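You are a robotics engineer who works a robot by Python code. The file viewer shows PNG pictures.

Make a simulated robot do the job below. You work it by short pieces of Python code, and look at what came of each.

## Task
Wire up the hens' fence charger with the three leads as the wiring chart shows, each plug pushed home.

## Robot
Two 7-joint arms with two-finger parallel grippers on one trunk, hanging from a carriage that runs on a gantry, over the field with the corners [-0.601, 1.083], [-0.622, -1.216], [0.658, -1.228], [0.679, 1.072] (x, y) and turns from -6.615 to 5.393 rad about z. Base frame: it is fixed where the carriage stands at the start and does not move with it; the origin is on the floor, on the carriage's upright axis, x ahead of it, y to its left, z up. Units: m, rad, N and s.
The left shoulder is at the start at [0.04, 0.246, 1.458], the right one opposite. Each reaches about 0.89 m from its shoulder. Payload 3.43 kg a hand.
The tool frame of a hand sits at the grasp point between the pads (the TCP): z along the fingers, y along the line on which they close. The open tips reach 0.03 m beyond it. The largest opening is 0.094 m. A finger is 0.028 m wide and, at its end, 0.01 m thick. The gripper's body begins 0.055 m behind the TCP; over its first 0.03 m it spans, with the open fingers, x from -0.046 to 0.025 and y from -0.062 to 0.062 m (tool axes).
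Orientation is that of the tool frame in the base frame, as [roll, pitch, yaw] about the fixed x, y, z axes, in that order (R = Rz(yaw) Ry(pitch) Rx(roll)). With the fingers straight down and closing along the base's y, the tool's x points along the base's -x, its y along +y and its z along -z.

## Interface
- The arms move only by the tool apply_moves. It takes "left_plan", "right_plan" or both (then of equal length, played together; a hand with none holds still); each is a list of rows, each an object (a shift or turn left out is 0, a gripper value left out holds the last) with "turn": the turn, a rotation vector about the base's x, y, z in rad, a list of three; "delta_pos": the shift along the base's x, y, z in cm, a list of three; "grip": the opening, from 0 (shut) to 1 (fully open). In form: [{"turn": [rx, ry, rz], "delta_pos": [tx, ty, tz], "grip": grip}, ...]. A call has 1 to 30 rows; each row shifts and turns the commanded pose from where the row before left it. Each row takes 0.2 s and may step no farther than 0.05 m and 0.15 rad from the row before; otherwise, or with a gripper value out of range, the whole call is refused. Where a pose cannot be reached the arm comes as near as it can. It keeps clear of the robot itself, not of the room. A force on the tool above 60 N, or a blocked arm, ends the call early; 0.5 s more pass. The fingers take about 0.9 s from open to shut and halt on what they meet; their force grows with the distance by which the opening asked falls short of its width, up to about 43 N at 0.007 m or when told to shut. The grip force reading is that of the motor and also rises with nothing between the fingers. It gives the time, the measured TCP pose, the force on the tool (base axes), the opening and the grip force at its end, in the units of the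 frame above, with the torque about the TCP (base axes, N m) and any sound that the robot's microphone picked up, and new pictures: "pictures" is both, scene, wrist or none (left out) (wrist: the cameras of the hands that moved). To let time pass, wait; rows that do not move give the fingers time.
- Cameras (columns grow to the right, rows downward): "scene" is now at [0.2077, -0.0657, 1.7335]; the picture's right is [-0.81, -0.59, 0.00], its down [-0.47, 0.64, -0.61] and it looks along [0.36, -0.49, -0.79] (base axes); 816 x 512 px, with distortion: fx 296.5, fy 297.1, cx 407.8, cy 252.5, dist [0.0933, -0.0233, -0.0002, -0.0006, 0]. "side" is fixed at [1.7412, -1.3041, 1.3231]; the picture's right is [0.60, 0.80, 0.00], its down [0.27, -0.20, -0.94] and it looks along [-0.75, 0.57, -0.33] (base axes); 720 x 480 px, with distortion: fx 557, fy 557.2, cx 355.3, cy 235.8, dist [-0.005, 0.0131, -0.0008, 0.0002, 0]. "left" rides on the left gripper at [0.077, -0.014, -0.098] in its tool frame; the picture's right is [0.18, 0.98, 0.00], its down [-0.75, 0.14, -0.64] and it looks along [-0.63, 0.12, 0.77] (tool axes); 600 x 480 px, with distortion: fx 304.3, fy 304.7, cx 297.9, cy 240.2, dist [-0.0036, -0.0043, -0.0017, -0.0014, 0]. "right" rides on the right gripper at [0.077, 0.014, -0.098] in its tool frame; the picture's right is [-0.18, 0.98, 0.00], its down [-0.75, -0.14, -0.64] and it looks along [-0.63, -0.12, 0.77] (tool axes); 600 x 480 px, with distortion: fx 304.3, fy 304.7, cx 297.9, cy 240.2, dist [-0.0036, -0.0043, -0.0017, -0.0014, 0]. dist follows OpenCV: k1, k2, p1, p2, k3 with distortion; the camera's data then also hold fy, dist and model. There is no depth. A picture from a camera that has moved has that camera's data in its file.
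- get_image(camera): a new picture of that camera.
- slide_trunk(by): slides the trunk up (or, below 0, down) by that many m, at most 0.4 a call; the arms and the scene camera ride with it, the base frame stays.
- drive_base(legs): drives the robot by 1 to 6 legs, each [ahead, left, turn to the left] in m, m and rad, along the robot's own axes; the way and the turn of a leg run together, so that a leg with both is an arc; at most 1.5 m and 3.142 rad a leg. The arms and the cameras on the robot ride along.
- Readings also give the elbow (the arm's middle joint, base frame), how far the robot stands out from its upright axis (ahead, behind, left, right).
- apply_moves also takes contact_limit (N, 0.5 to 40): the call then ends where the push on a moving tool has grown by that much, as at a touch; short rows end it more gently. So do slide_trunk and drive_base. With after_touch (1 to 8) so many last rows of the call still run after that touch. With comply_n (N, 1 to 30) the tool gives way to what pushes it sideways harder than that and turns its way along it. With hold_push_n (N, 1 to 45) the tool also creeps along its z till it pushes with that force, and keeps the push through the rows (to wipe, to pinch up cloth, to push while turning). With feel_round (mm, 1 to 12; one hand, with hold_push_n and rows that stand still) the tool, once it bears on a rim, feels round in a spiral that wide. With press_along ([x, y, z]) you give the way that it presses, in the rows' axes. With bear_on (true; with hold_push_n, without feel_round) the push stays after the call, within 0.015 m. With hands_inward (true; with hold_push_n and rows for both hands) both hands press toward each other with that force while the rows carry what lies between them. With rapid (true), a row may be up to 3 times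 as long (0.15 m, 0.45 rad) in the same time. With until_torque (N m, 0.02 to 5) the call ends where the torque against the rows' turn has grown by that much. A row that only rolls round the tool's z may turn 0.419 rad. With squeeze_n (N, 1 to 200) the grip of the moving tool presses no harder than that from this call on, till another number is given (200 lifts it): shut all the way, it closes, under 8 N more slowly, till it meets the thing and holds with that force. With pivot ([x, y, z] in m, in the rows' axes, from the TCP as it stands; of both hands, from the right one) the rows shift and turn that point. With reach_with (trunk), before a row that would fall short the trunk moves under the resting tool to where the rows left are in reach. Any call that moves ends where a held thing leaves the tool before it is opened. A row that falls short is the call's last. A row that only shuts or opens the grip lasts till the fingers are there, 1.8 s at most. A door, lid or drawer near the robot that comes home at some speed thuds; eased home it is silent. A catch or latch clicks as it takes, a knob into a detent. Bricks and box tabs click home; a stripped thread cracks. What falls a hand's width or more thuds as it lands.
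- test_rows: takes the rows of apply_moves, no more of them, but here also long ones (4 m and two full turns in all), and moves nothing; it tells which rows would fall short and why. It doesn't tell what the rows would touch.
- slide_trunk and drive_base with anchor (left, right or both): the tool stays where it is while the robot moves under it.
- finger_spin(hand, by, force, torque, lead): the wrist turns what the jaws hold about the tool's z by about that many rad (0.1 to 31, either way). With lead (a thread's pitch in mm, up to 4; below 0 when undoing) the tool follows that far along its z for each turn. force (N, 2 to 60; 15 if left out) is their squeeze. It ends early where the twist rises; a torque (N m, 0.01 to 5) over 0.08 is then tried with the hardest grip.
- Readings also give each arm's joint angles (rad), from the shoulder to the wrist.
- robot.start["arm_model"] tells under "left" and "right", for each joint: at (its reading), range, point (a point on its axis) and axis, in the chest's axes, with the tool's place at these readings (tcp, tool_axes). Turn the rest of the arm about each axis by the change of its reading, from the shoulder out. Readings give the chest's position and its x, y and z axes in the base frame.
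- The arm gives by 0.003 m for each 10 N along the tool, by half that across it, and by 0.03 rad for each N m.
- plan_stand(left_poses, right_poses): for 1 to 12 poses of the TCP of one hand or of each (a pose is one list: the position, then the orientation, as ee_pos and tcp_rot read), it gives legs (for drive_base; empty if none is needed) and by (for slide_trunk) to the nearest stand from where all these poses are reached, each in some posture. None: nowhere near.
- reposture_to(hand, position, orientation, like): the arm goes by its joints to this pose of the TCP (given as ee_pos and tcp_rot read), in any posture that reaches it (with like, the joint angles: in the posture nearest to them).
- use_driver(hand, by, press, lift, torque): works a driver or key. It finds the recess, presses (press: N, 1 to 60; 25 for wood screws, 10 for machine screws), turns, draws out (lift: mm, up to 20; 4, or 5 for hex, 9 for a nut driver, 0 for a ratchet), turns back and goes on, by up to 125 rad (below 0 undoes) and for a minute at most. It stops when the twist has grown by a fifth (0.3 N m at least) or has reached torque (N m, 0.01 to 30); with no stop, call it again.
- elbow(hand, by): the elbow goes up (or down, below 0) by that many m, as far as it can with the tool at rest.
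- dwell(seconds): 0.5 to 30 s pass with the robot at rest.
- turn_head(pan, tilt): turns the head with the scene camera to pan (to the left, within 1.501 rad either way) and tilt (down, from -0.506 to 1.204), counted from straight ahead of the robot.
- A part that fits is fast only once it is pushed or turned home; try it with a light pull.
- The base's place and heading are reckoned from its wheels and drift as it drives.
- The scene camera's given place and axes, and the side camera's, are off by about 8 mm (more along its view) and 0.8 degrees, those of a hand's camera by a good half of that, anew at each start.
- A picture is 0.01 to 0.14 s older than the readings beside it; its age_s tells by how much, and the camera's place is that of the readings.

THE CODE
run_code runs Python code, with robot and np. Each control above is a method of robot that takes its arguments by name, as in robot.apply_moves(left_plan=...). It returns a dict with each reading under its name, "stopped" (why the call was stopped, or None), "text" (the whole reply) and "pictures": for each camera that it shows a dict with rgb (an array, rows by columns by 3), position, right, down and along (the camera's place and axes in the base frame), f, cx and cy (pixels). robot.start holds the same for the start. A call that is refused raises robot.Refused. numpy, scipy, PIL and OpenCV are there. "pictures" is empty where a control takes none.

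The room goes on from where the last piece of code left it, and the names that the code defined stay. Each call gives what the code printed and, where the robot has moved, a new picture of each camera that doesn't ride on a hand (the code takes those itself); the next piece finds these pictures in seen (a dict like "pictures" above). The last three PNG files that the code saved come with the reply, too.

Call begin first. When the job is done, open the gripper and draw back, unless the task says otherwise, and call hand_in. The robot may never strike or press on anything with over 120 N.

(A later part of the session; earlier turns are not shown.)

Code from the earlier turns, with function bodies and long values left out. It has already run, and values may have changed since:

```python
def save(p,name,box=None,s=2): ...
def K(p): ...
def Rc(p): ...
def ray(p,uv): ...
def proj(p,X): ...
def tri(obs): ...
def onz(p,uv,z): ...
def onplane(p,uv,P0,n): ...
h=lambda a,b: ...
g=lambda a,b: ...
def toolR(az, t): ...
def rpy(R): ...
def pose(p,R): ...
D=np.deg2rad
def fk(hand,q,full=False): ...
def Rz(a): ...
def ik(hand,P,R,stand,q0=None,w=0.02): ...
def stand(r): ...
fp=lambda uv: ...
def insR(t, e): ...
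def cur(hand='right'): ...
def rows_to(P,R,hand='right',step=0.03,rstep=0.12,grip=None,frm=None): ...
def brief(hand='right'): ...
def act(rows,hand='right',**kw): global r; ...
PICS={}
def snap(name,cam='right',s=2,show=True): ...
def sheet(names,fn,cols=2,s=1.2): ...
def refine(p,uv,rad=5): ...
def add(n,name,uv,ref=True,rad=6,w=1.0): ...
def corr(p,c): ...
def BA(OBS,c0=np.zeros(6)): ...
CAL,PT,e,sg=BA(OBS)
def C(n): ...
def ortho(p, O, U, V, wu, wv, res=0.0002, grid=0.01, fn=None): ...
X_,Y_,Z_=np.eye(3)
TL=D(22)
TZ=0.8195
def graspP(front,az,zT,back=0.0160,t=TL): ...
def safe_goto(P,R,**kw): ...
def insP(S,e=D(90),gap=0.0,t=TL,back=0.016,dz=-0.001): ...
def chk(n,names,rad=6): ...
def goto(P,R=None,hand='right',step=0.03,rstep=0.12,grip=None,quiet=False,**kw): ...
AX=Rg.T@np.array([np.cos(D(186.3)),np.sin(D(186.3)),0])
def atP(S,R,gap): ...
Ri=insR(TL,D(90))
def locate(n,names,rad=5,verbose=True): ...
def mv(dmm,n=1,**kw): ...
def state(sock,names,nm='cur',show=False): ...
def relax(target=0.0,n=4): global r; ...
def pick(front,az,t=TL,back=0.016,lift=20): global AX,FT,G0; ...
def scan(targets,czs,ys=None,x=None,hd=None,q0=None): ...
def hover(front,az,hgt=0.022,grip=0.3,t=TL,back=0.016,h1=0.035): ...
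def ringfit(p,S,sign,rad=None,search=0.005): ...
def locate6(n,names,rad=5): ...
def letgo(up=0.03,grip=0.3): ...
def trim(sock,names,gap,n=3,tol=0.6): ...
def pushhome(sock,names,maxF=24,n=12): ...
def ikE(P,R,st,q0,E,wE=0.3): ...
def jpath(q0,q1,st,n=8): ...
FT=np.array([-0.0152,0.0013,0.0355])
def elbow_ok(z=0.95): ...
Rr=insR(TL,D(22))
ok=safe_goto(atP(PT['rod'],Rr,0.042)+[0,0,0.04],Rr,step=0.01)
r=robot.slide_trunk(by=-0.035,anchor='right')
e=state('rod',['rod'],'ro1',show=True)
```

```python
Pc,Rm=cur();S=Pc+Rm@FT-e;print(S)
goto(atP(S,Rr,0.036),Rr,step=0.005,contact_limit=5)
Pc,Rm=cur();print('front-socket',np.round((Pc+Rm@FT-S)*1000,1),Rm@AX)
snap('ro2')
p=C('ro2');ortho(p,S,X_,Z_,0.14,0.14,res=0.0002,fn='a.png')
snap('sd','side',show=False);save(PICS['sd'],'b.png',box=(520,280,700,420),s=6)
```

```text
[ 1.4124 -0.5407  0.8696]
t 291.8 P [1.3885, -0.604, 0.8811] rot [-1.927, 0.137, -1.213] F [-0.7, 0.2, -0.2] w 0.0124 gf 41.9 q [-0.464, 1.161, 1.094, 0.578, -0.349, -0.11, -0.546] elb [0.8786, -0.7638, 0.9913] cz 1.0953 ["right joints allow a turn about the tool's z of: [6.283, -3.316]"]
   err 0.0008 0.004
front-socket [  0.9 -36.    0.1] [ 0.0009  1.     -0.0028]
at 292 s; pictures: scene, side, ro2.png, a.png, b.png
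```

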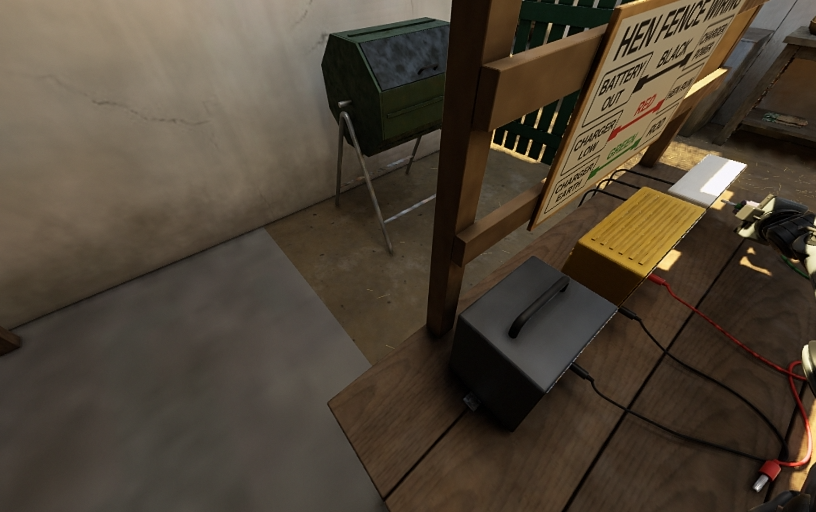

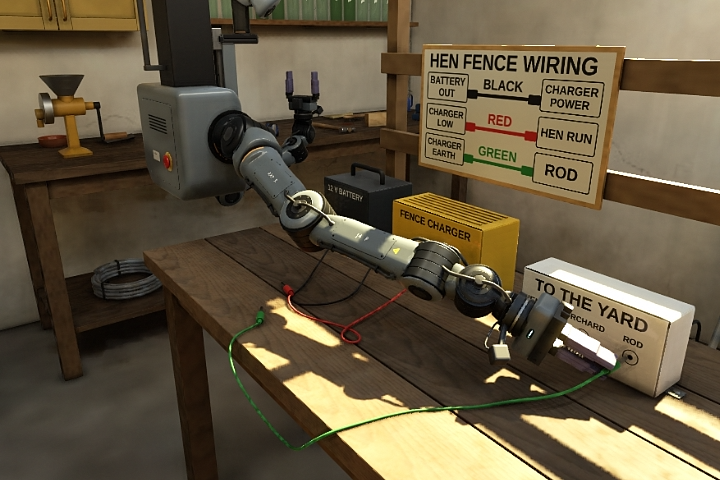

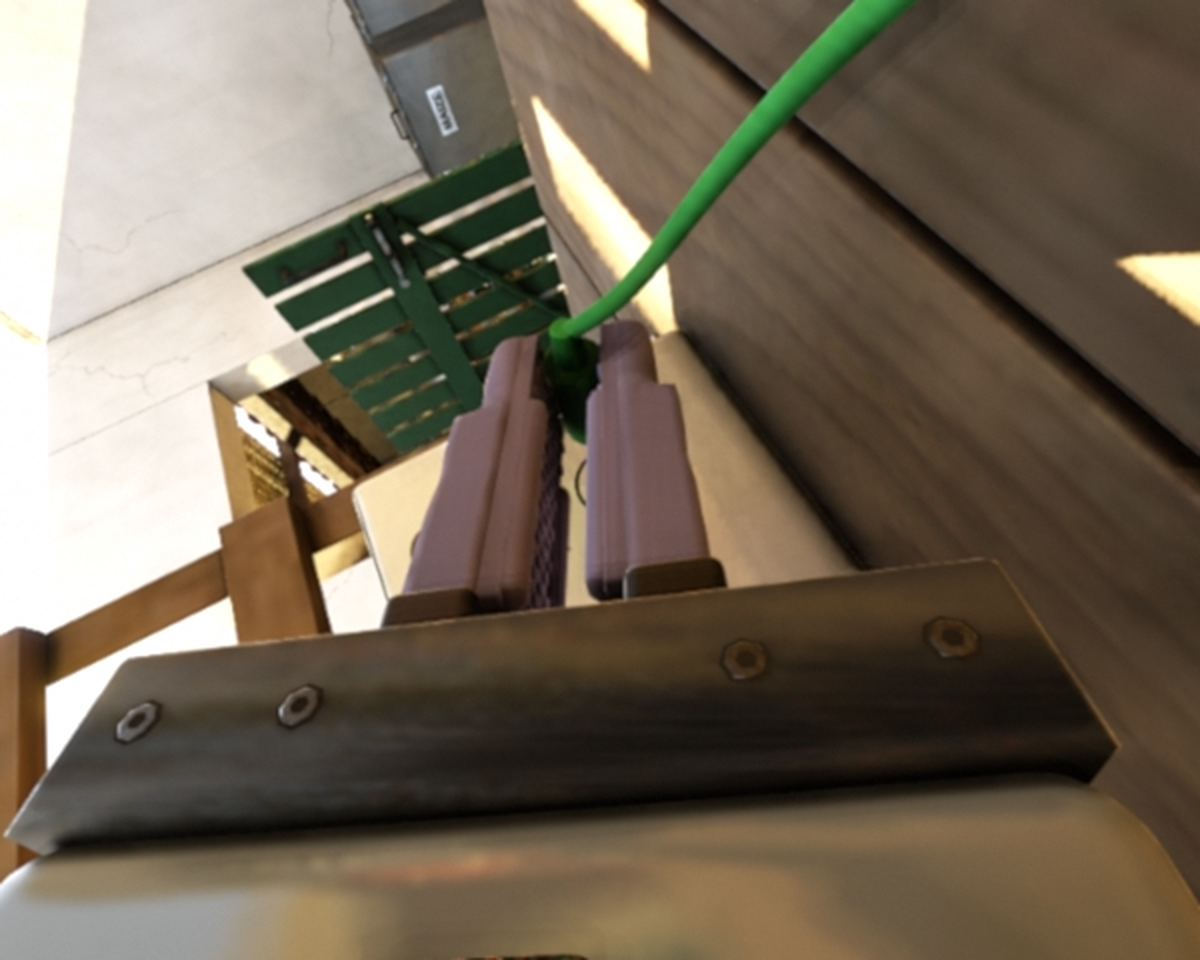

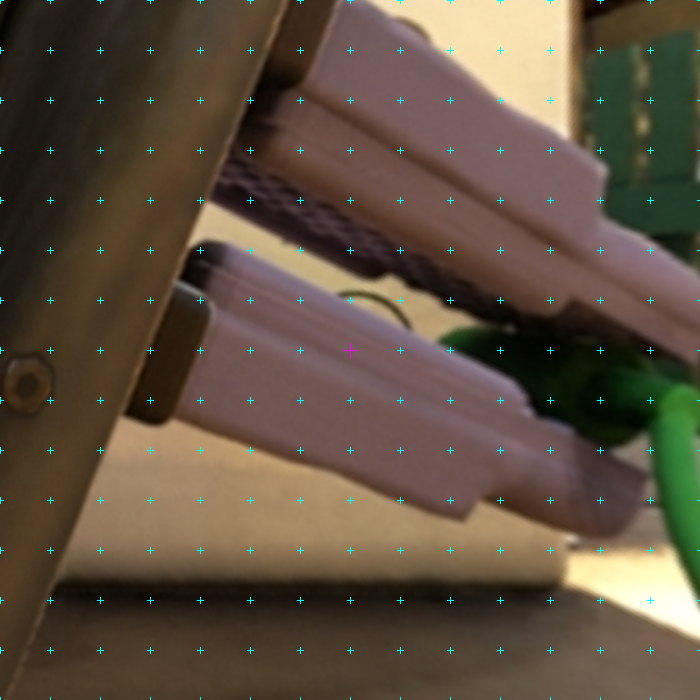

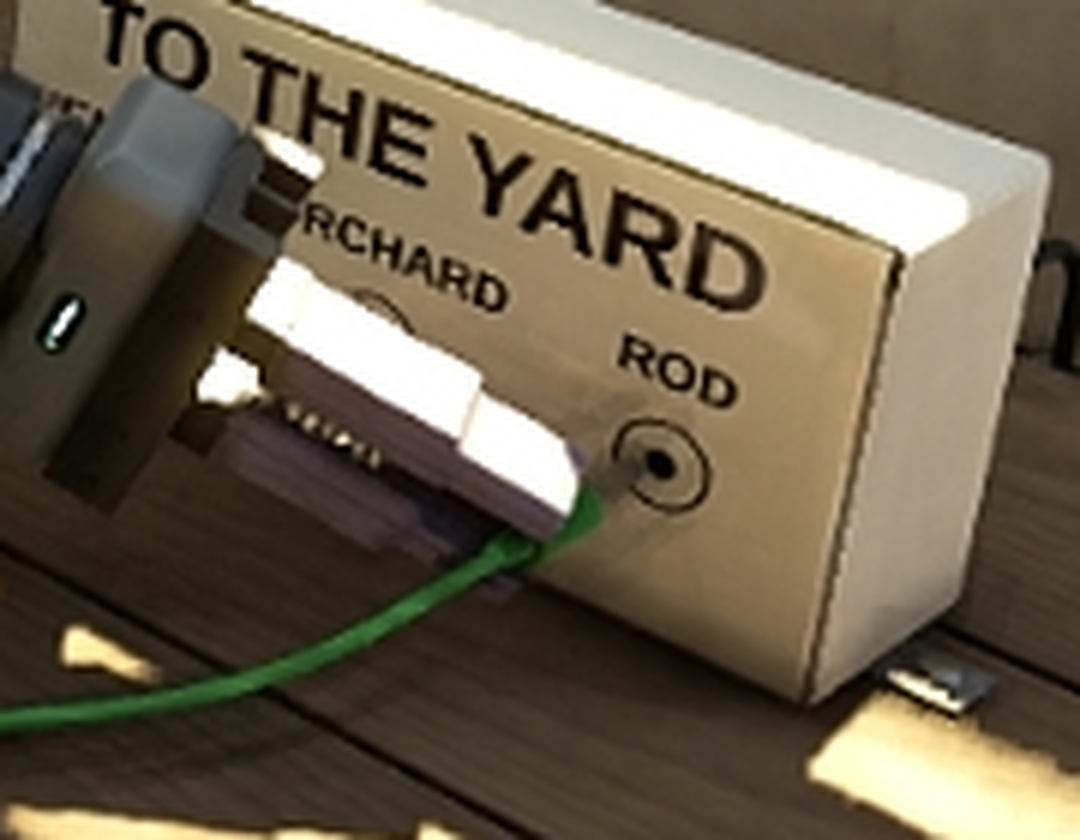

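```python
S=S+[0.0008,0,0]
def state2(S):
    Pc,Rm=cur();e=Pc+Rm@FT-S
    ex=[l[:100] for l in r['text'].split('\n') if not l.startswith(('left_','right_','clock','trunk','robot x','stands','chest','head','stops so','right joints'))]
    print('front-socket mm',np.round(e*1000,1),'F',r['right_force'],'T',r['right_ft_torque'],'w',r['right_gripper_width'],'elb',r['right_elbow'],ex)
    return e
mv([0,20,0],20,contact_limit=5); e=state2(S)
snap('sd','side',show=False);save(PICS['sd'],'b.png',box=(570,320,670,400),s=10)
```

```text
front-socket mm [  1.8 -22.5  -0.9] F [5.0, 0.2, -0.1] T [-0.04, -0.01, -0.21] w 0.0124 elb [0.8808, -0.7524, 0.991] ['stopped in row 16 (right hand): the force on the tool changed by as much as was asked; the commanded']
at 295 s; pictures: scene, side, b.png
```

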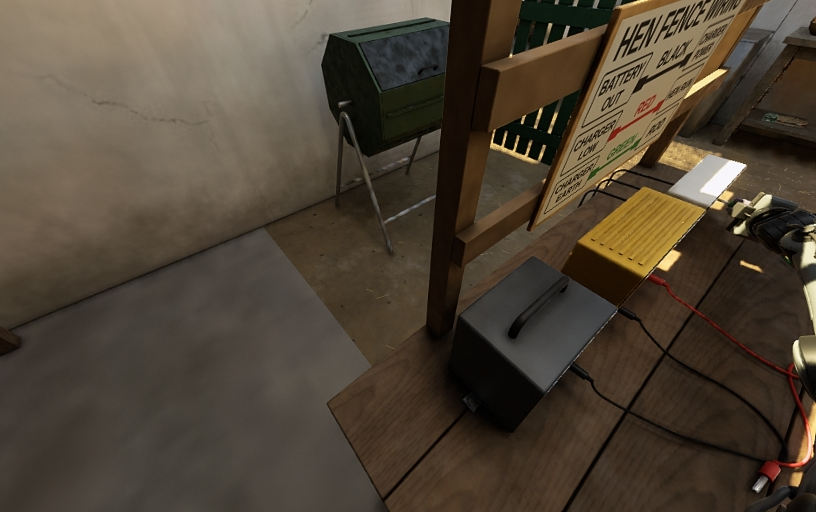

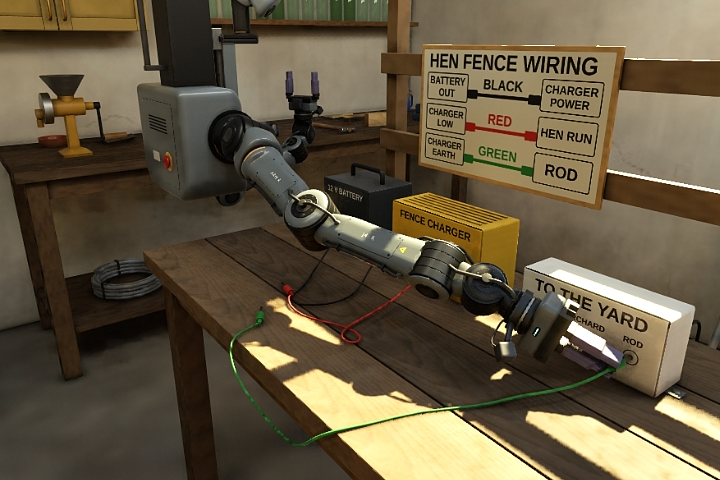

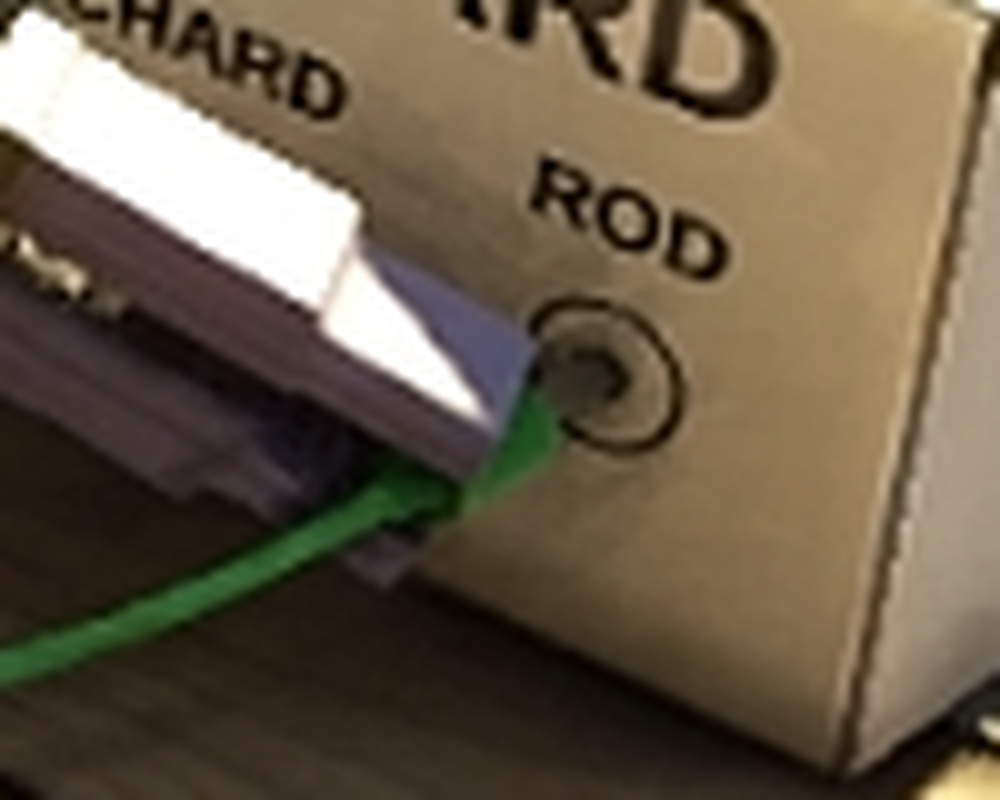

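```python
def pushhome2(S,maxF=24,n=20,gx=0.25,gz=0.15):
    for i in range(n):
        Fv=np.array(r['right_force'])
        lat=np.where(np.abs(Fv)>1.2,np.clip(Fv*[gx,0,gz],-1.2,1.2),0)
        if Fv[1]<-8: lat*=0.5
        stp=4 if Fv[1]>-6 else 2
        mv(lat+[0,stp,0],max(3,int(stp*1.5)),contact_limit=14)
        txt=r['text'];e=state2(S)
        if 'snap' in txt or 'click' in txt: return True
        if r['right_force'][1]<-maxF or np.abs(r['right_force'])[[0,2]].max()>12: return False
    return False
mv([1.2,0,0],2);state2(S)
print(pushhome2(S))
snap('sd','side',show=False);save(PICS['sd'],'b.png',box=(570,320,670,400),s=10)
```

```text
front-socket mm [  1.8 -22.7  -1. ] F [4.7, 1.5, -1.5] T [-0.07, -0.04, -0.15] w 0.0124 elb [0.8838, -0.7522, 0.9944] []
front-socket mm [  0.9 -20.3  -0.9] F [1.1, -0.7, -0.7] T [-0.01, 0.03, -0.04] w 0.0124 elb [0.8833, -0.7492, 0.995] []
front-socket mm [  2.4 -17.   -1. ] F [-2.2, -3.0, 1.6] T [0.07, -0.01, 0.02] w 0.0124 elb [0.882, -0.7462, 0.9962] []
front-socket mm [  2.2 -12.   -1.2] F [-0.1, -2.5, 0.6] T [0.02, -0.01, -0.08] w 0.0124 elb [0.8825, -0.7443, 0.9978] []
front-socket mm [  2.5 -10.5  -0.3] F [-0.4, -5.4, 1.7] T [-0.02, -0.02, -0.11] w 0.0124 elb [0.8839, -0.7413, 0.9941] []
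front-socket mm [ 2.  -8.4 -0.5] F [-1.9, -10.7, 1.5] T [0.05, -0.02, -0.15] w 0.0124 elb [0.8831, -0.7401, 0.9961] []
front-socket mm [ 1.2 -5.5 -1.1] F [0.3, -8.5, 2.2] T [0.04, 0.01, -0.23] w 0.0124 elb [0.8857, -0.7388, 0.9965] []
front-socket mm [ 2.5 -4.3  0.2] F [0.9, -9.5, 1.2] T [-0.03, -0.04, -0.26] w 0.0124 elb [0.8847, -0.7397, 0.9968] []
front-socket mm [ 0.9 -2.3 -1.4] F [-0.9, -9.6, 1.7] T [0.03, -0.01, -0.18] w 0.0124 elb [0.8851, -0.7374, 0.9964] []
front-socket mm [ 0.2 -0.  -1. ] F [-0.1, -8.9, 1.0] T [-0.05, -0.08, -0.26] w 0.0124 elb [0.8835, -0.7385, 0.9981] []
front-socket mm [ 1.8  2.5 -1.9] F [-2.1, -10.5, 1.3] T [-0.01, -0.07, -0.22] w 0.0124 elb [0.8832, -0.7303, 0.9997] ['heard: snap']
True
at 308 s; pictures: scene, side, b.png
```

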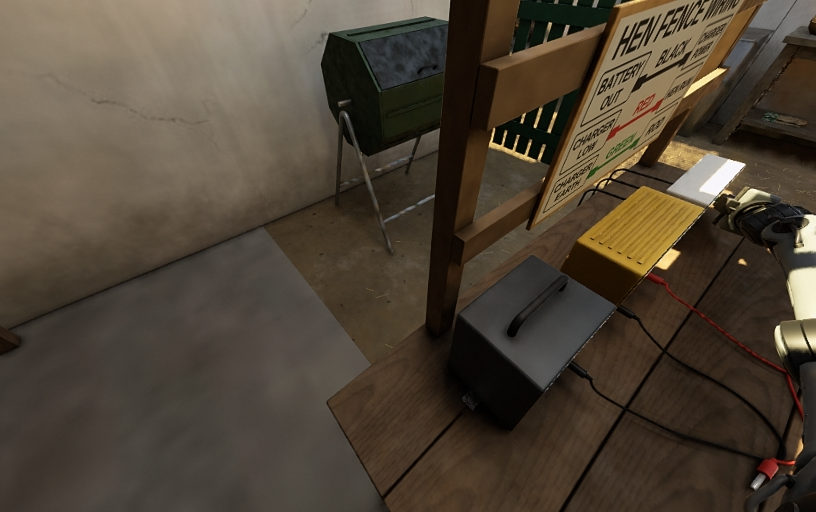

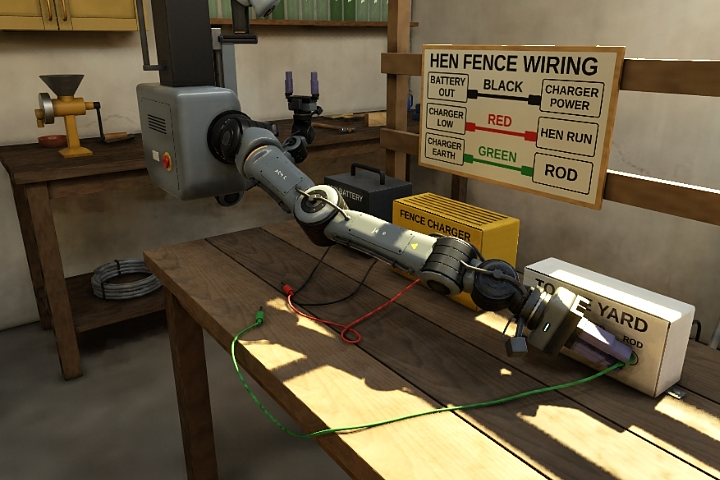

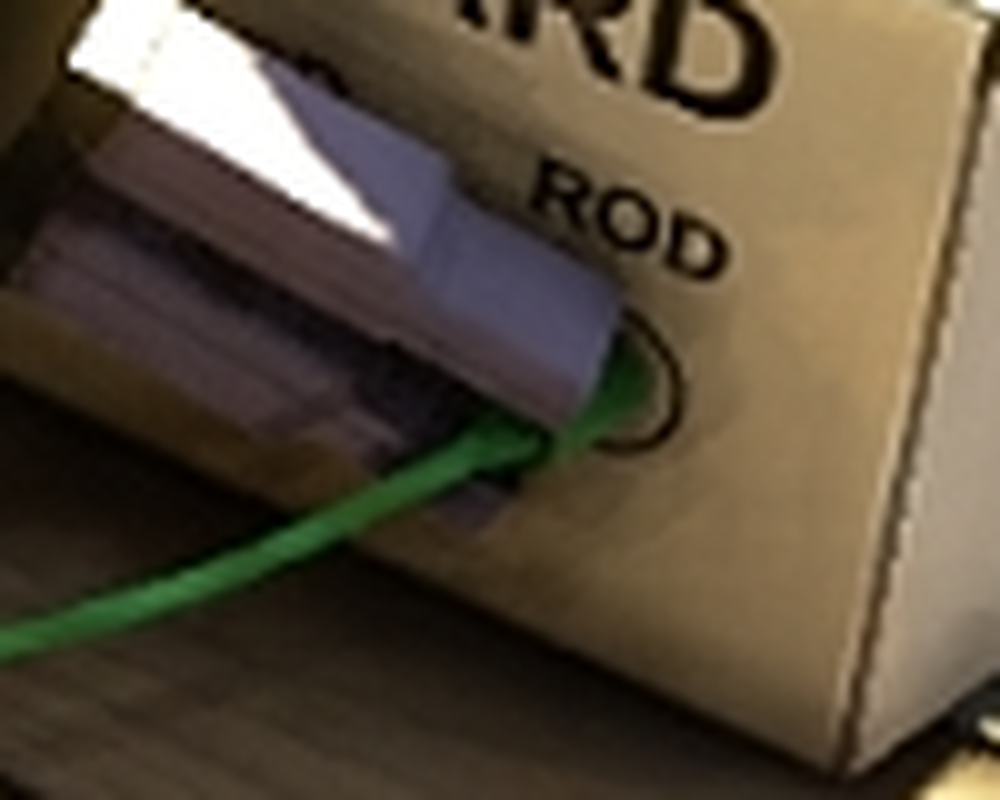

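```python
def seat(S):
    for i in range(4):
        mv([0,1.5,0],3,contact_limit=10); state2(S)
        if r['right_force'][1]<-16: break
def ease():
    for i in range(8):
        act([{},{},{}]);Fv=np.array(r['right_force'])
        if Fv[1]>-3: break
        mv(np.clip(Fv*[0.05,0.25,0.05],-2.5,2.5),3)
    print('eased',r['right_force'],r['right_ee_pos'])
def release(up=0.035,grip=0.3):
    act([{'grip':grip}]);print(r['right_force']);Pc,Rm=cur()
    return goto(Pc-up*Rm[:,2]+[0,-0.004,0],Rm,step=0.006,contact_limit=6)
seat(S);ease();release()
snap('cur')
```

```text
front-socket mm [ 1.8  2.5 -1.7] F [-1.7, -11.6, 1.6] T [-0.03, -0.05, -0.23] w 0.0124 elb [0.8838, -0.7321, 0.9991] []
front-socket mm [ 1.7  2.6 -1.7] F [-1.4, -13.9, 3.2] T [0.03, -0.06, -0.28] w 0.0124 elb [0.8838, -0.7321, 0.9991] []
front-socket mm [ 1.7  2.5 -1.9] F [-5.8, -17.6, 4.8] T [0.02, -0.07, -0.21] w 0.0124 elb [0.8835, -0.7318, 0.9987] []
eased [4.7, 0.1, -1.9] [1.39, -0.5653, 0.8794]
[-0.9, 0.2, -0.8]
t 322.3 P [1.3578, -0.5808, 0.8946] rot [-1.928, 0.139, -1.215] F [-0.7, 0.1, -0.3] w 0.0286 gf 0.0 q [-0.536, 1.038, 1.178, 0.888, -0.354, -0.3, -0.506] elb [0.8627, -0.7904, 0.9639] cz 1.0957 ["right joints allow a turn about the tool's z of: [6.283, -3.142]"]
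   err 0.0041 0.009
at 322 s; pictures: scene, side, cur.png
```

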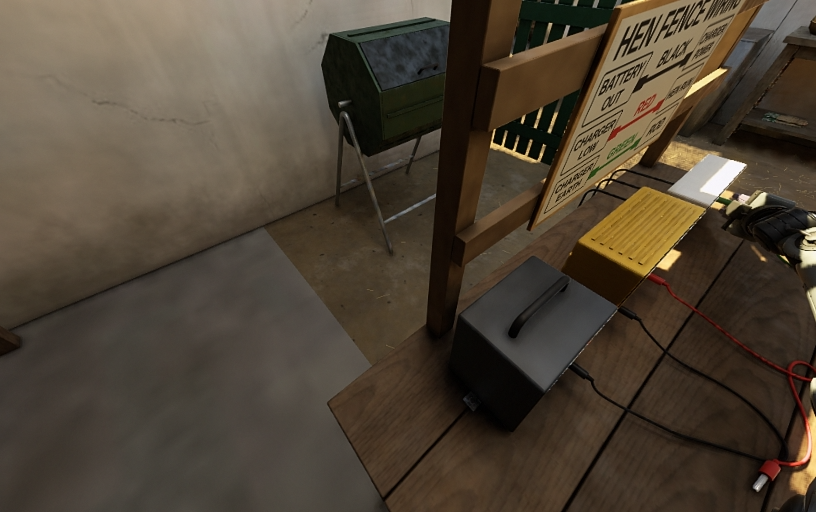

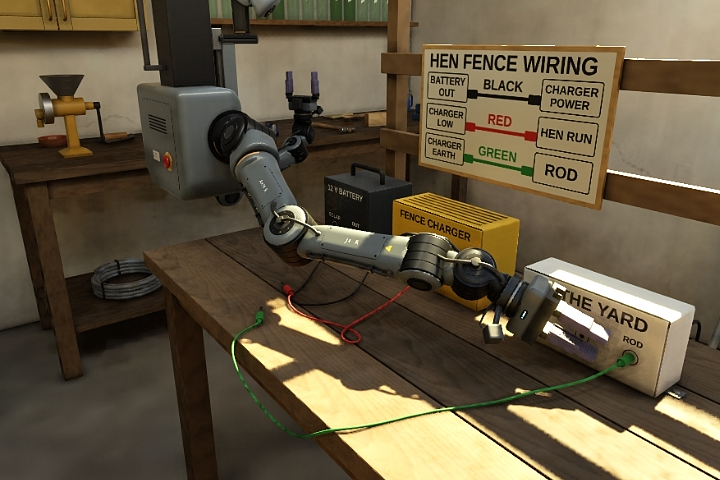

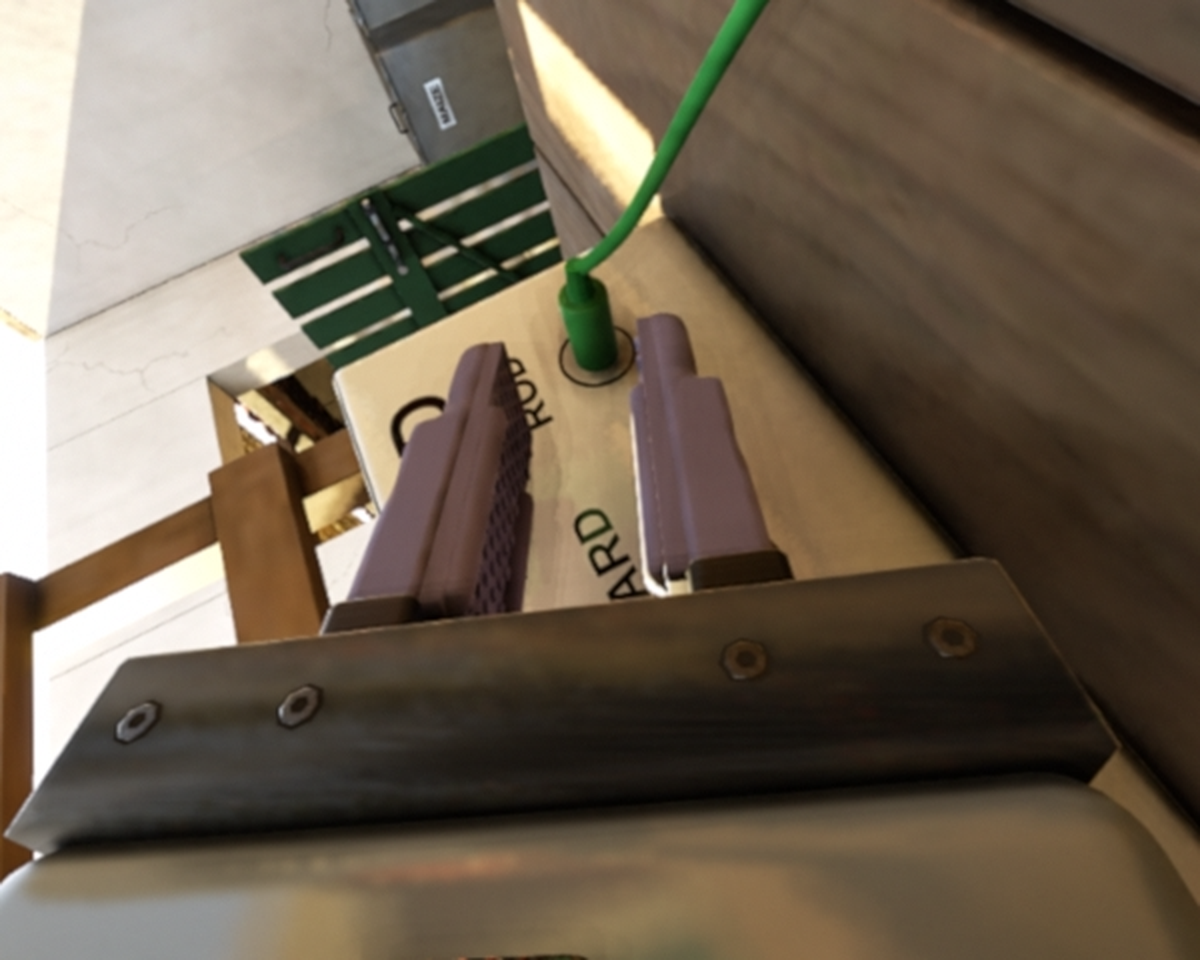

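```python
ok=safe_goto([1.34,-0.63,0.95],insR(TL,D(25)),step=0.015,quiet=True)
r=robot.slide_trunk(by=0.14,anchor='right'); brief()
ok=ok and safe_goto([1.24,-0.71,0.99],insR(TL,D(35)),quiet=True)
r=robot.slide_trunk(by=0.18,anchor='right'); brief()
ok=ok and safe_goto([1.02,-0.78,0.98],insR(D(10),D(80)),grip=1.0)
if ok: ok=safe_goto([0.85,-0.78,0.94],toolR(D(110),D(0))); snap('v1')
a=ortho(C('v1'),[0.85,-0.77,0.8215],X_,Y_,0.24,0.2,res=0.00025,grid=0.02,fn='a.png')
```

```text
t 326.8 P [1.3415, -0.6302, 0.946] rot [-1.979, 0.152, -1.217] F [0.4, -0.2, -0.1] w 0.0286 gf 0.0 q [-0.529, 0.911, 1.178, 0.852, -0.347, -0.192, -0.578] elb [0.8414, -0.8082, 1.0694] cz 1.2353 []
t 331.7 P [1.241, -0.7111, 0.9924] rot [-2.15, 0.221, -1.254] F [-0.2, -0.6, -0.6] w 0.0286 gf 0.1 q [-0.59, 0.559, 1.248, 1.065, -0.436, -0.19, -0.602] elb [0.7638, -0.8678, 1.1832] cz 1.415 []
t 333.7 P [1.0179, -0.779, 0.9807] rot [-2.957, 0.176, -1.544] F [-0.1, 0.3, -0.6] w 0.0937 gf 0.0 q [-0.902, 0.4, 1.36, 1.56, -1.372, -0.513, 0.316] elb [0.7195, -0.9553, 1.2211] cz 1.416 ["right joints allow a turn about the tool's z of: [2.618, -3.316]"]
   err 0.0024 0.01
t 335.4 P [0.85, -0.7813, 0.9383] rot [3.138, 0.0, -1.218] F [-0.2, 0.1, -0.2] w 0.0937 gf 0.0 q [-1.091, 0.276, 1.035, 1.97, -1.4, -0.574, 0.393] elb [0.6764, -1.0017, 1.253] cz 1.415 ["right joints allow a turn about the tool's z of: [2.618, -3.316]"]
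   err 0.0021 0.005
at 335 s; pictures: scene, side, v1.png, a.png
```

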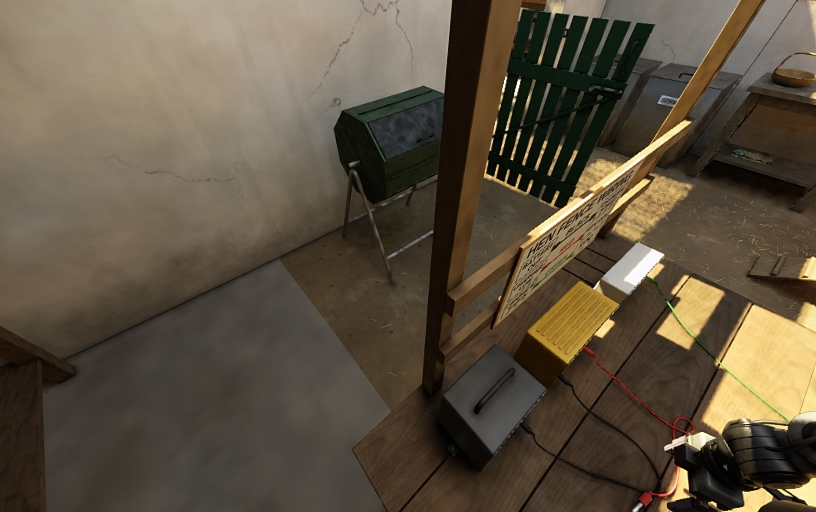

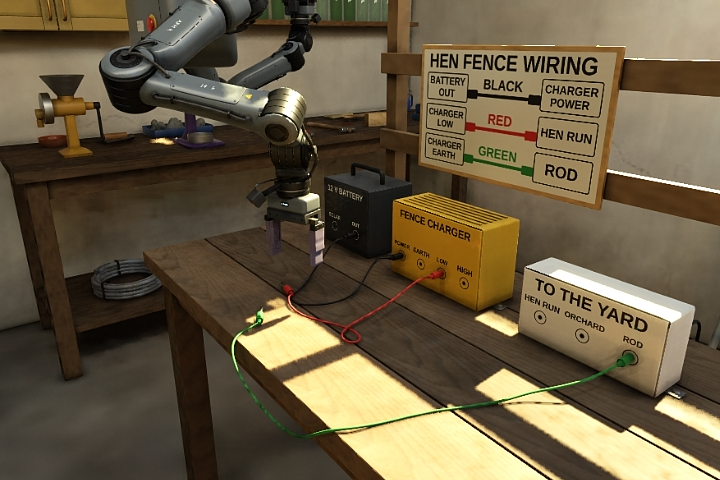

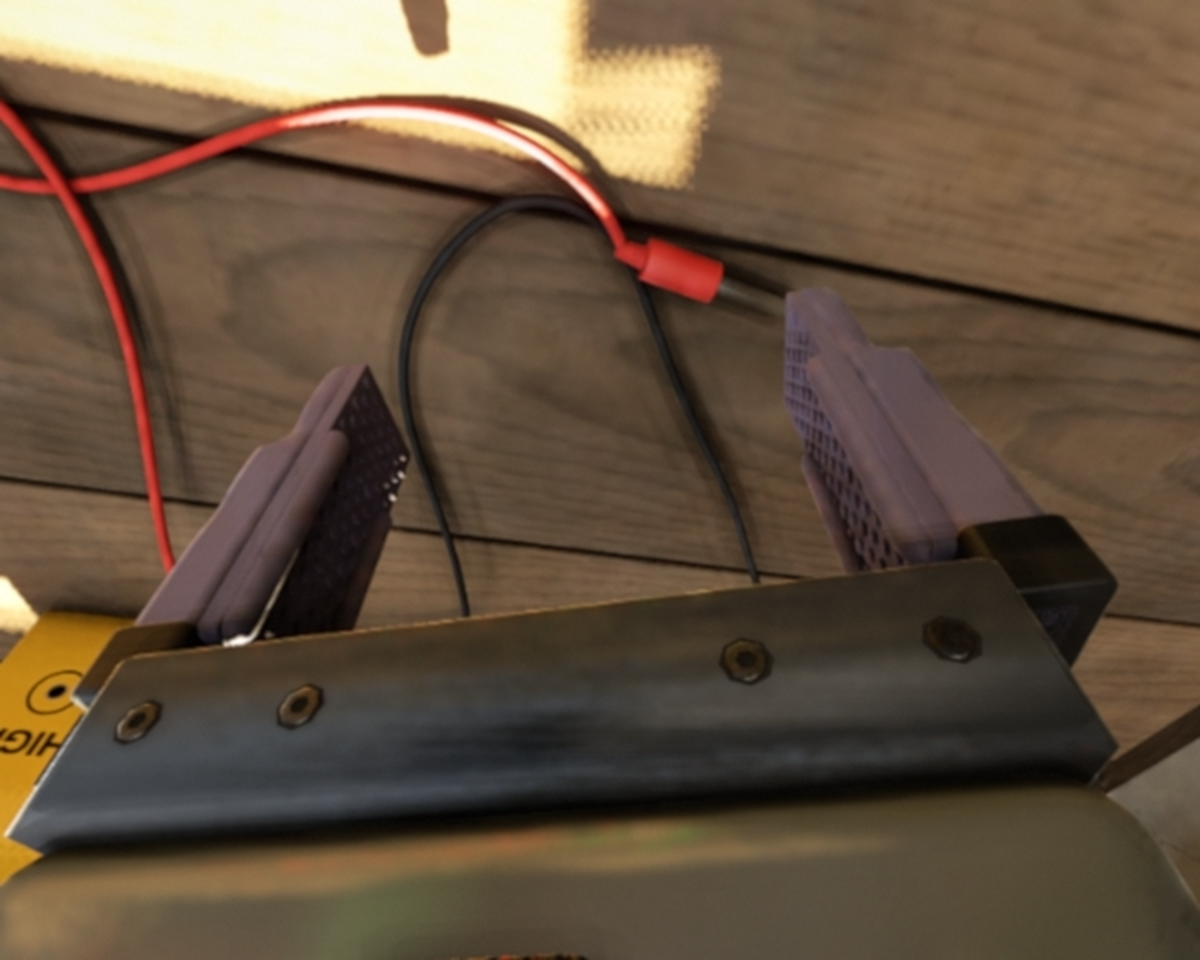

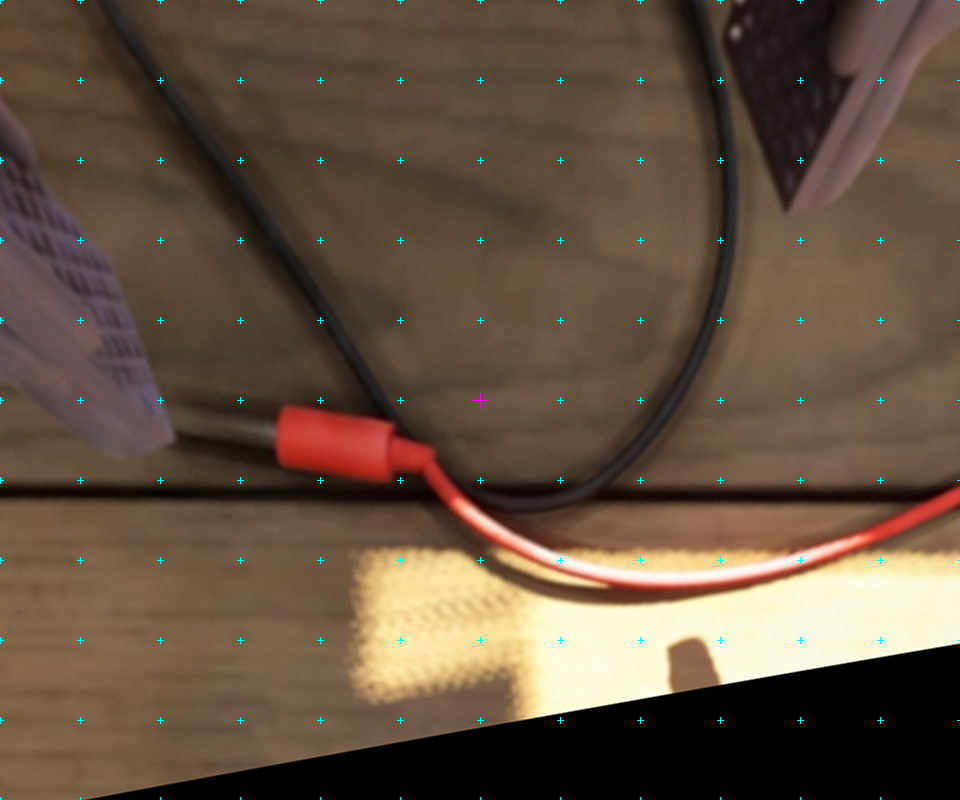

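```python
Pn,Rn=np.array([0.800,-0.735,0.851]),toolR(D(125),0)
P,R=graspP([0.7995,-0.780],D(171),TZ+0.006)
Rh=insR(TL,D(40))
scan([(Pn,Rn),(P,R),(P+[0,0,0.04],R)],[1.42,1.47,1.52],ys=[-0.76,-0.88],q0=r['right_joint angles'])
scan([(atP(PT['hen'],Rh,0),Rh),(atP(PT['earth'],Ri,0),Ri)],[1.27,1.33,1.40],ys=[-0.76,-0.88],q0=[-0.5,0.6,1.2,1.0,-0.4,-0.2,-0.6])
```

```text
-0.76 1.42 [-0.91  0.18  0.79  1.85 -1.14 -0.79 -0.07] 0.000 0.00 ez1.20 | [-1.08  0.56  0.67  1.5  -1.22 -0.11 -0.79] 0.000 0.00 ez1.27 | [-1.14  0.53  0.79  1.63 -1.31 -0.12 -0.73] 0.000 0.00 ez1.28
-0.76 1.47 [-0.78  0.08  0.82  1.69 -1.   -0.86 -0.37] 0.000 0.00 ez1.22 | [-0.97  0.61  0.51  1.33 -1.11 -0.07 -0.86] 0.000 0.00 ez1.30 | [-1.06  0.57  0.64  1.47 -1.2  -0.1  -0.8 ] 0.000 0.00 ez1.31
-0.76 1.52 [-0.71  0.08  0.76  1.52 -0.81 -0.82 -0.56] 0.000 0.00 ez1.25 | [-0.87  0.75  0.17  1.15 -0.88  0.11 -0.8 ] 0.000 0.00 ez1.34 | [-0.95  0.63  0.47  1.29 -1.08 -0.05 -0.86] 0.000 0.00 ez1.34
-0.88 1.42 [-0.84  0.76  0.34  1.82 -1.02 -0.64  0.53] 0.000 0.00 ez1.24 | [-0.95  0.84  0.44  1.55 -1.1  -0.04 -0.46] 0.000 0.00 ez1.27 | [-1.03  0.8   0.6   1.66 -1.21 -0.07 -0.41] 0.000 0.00 ez1.28
-0.88 1.47 [-0.74  0.73  0.21  1.66 -0.88 -0.63  0.39] 0.000 0.00 ez1.27 | [-0.83  1.2  -0.22  1.45 -0.55  0.23 -0.19] 0.000 0.00 ez1.36 | [-0.93  0.85  0.39  1.52 -1.07 -0.03 -0.47] 0.000 0.00 ez1.32
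-0.88 1.52 [-0.55  0.29  0.52  1.46 -0.85 -0.89 -0.24] 0.000 0.00 ez1.23 | [-0.61  0.95 -0.17  1.19 -0.79  0.15 -0.47] 0.000 0.00 ez1.34 | [-0.71  1.24 -0.42  1.43 -0.45  0.27 -0.13] 0.000 0.00 ez1.41
-0.76 1.27 [-0.14  0.55  1.32  1.2  -0.48 -0.66 -0.89] 0.000 0.00 ez1.00 | [-0.99  0.75  1.12  1.82 -1.3  -0.21  1.  ] 0.000 0.00 ez1.13
-0.76 1.33 [-0.13  0.55  1.26  1.03 -0.39 -0.5  -0.96] 0.000 0.00 ez1.06 | [-0.88  0.7   0.97  1.71 -1.2  -0.28  0.85] 0.000 0.00 ez1.16
-0.76 1.4 [-0.12  0.63  1.09  0.72 -0.3  -0.25 -0.92] 0.000 0.00 ez1.14 | [-0.75  0.64  0.83  1.54 -1.09 -0.33  0.66] 0.000 0.00 ez1.20
-0.88 1.27 [-0.01  0.67  0.95  1.05 -0.26 -0.65 -0.78] 0.000 0.00 ez1.02 | [-0.78  1.05  0.82  1.67 -1.2  -0.23  1.17] 0.000 0.00 ez1.15
-0.88 1.33 [ 0.06  0.67  0.9   0.85 -0.18 -0.48 -0.87] 0.000 0.00 ez1.08 | [-0.67  1.01  0.63  1.57 -1.08 -0.26  1.06] 0.000 0.00 ez1.19
-0.88 1.4 [ 0.19  0.84  0.33  0.36 -0.11 -0.12 -0.46] 0.000 0.00 ez1.19 | [-0.49  0.89  0.47  1.39 -1.   -0.32  0.85] 0.000 0.00 ez1.21
at 335 s; pictures: none, as the robot has not moved
```

```python
r=robot.slide_trunk(by=0.075,anchor='right'); brief()
Xc=np.array([0.85+(262-480)*0.00025,-0.77+(400-222)*0.00025]);print(Xc)
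Rn=toolR(D(125),0)
ok=safe_goto([Xc[0],Xc[1],0.875],Rn,grip=0.16)
snap('hv',show=False);ortho(C('hv'),[Xc[0],Xc[1],0.8215],X_,Y_,0.14,0.14,res=0.0002,fn='hv.png')
```

```text
t 337.1 P [0.851, -0.7811, 0.9393] rot [3.136, -0.001, -1.218] F [0.4, -0.2, 1.0] w 0.0937 gf 0.1 q [-0.988, 0.251, 0.899, 1.765, -1.189, -0.648, 0.155] elb [0.6663, -0.9835, 1.2949] cz 1.4888 []
[ 0.7955 -0.7255]
t 338.5 P [0.7961, -0.7254, 0.8761] rot [3.141, -0.001, -0.963] F [1.2, -0.2, 0.7] w 0.0149 gf 0.1 q [-0.885, 0.25, 0.635, 1.728, -0.941, -0.759, -0.138] elb [0.6559, -0.9586, 1.2651] cz 1.4889 ["right joints allow a turn about the tool's z of: [2.269, -3.665]"]
   err 0.0013 0.003
at 339 s; pictures: scene, side, hv.png
```

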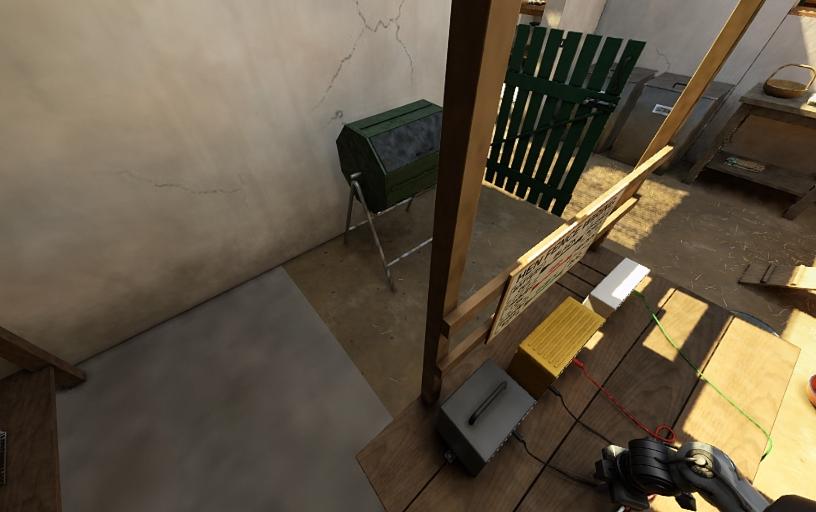

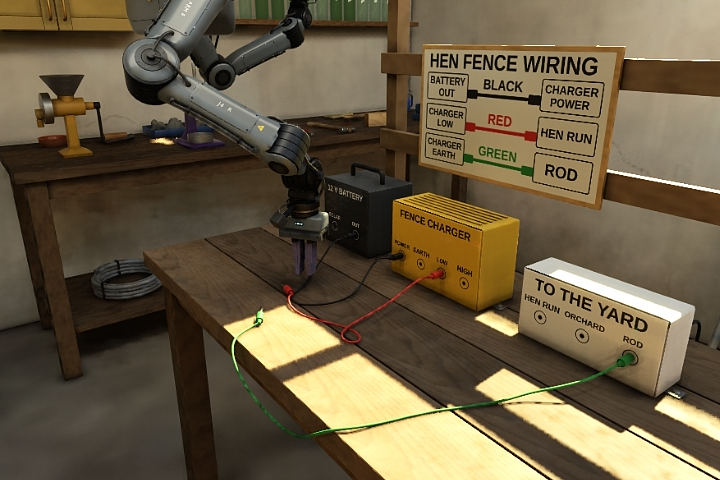

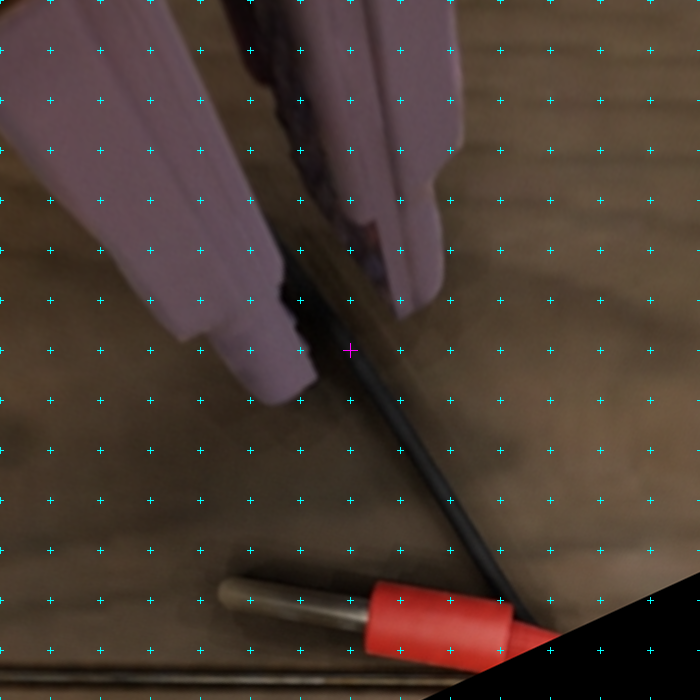

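```python
safe_goto([0.8022,-0.7352,0.858],Rn,step=0.008,quiet=True)
act([{'delta_pos':[0,0,-0.1]}]*12,contact_limit=3); brief()
mv([0,0,0.8],1)
mv([33,23,0],12,contact_limit=5); brief()
mv([-4,-3,0],2)
mv([0,0,40],5)
safe_goto([0.81,-0.77,0.93],toolR(D(150),0),grip=1.0,quiet=True);snap('v1')
ortho(C('v1'),[0.81,-0.78,0.8265],X_,Y_,0.16,0.14,res=0.0002,fn='a.png')
```

```text
t 341.9 P [0.8009, -0.7351, 0.8495] rot [3.141, 0.002, -0.954] F [0.6, -0.2, 0.2] w 0.0146 gf 0.1 q [-0.867, 0.26, 0.599, 1.63, -0.848, -0.714, -0.232] elb [0.6604, -0.9542, 1.2583] cz 1.4888 ["right joints allow a turn about the tool's z of: [2.269, -3.665]", "stopped in row 9 (right hand): the force on the tool changed by as much as was asked; the commanded pose now lies on the row's line, as far along as the tool got"]
t 345.2 P [0.8327, -0.7124, 0.8523] rot [3.139, -0.001, -0.955] F [0.2, 0.4, 0.0] w 0.0148 gf 0.1 q [-0.796, 0.335, 0.623, 1.548, -0.92, -0.707, -0.192] elb [0.6901, -0.933, 1.25] cz 1.4889 ["right joints allow a turn about the tool's z of: [3.142, -3.665]"]
at 348 s; pictures: scene, side, v1.png, a.png
```

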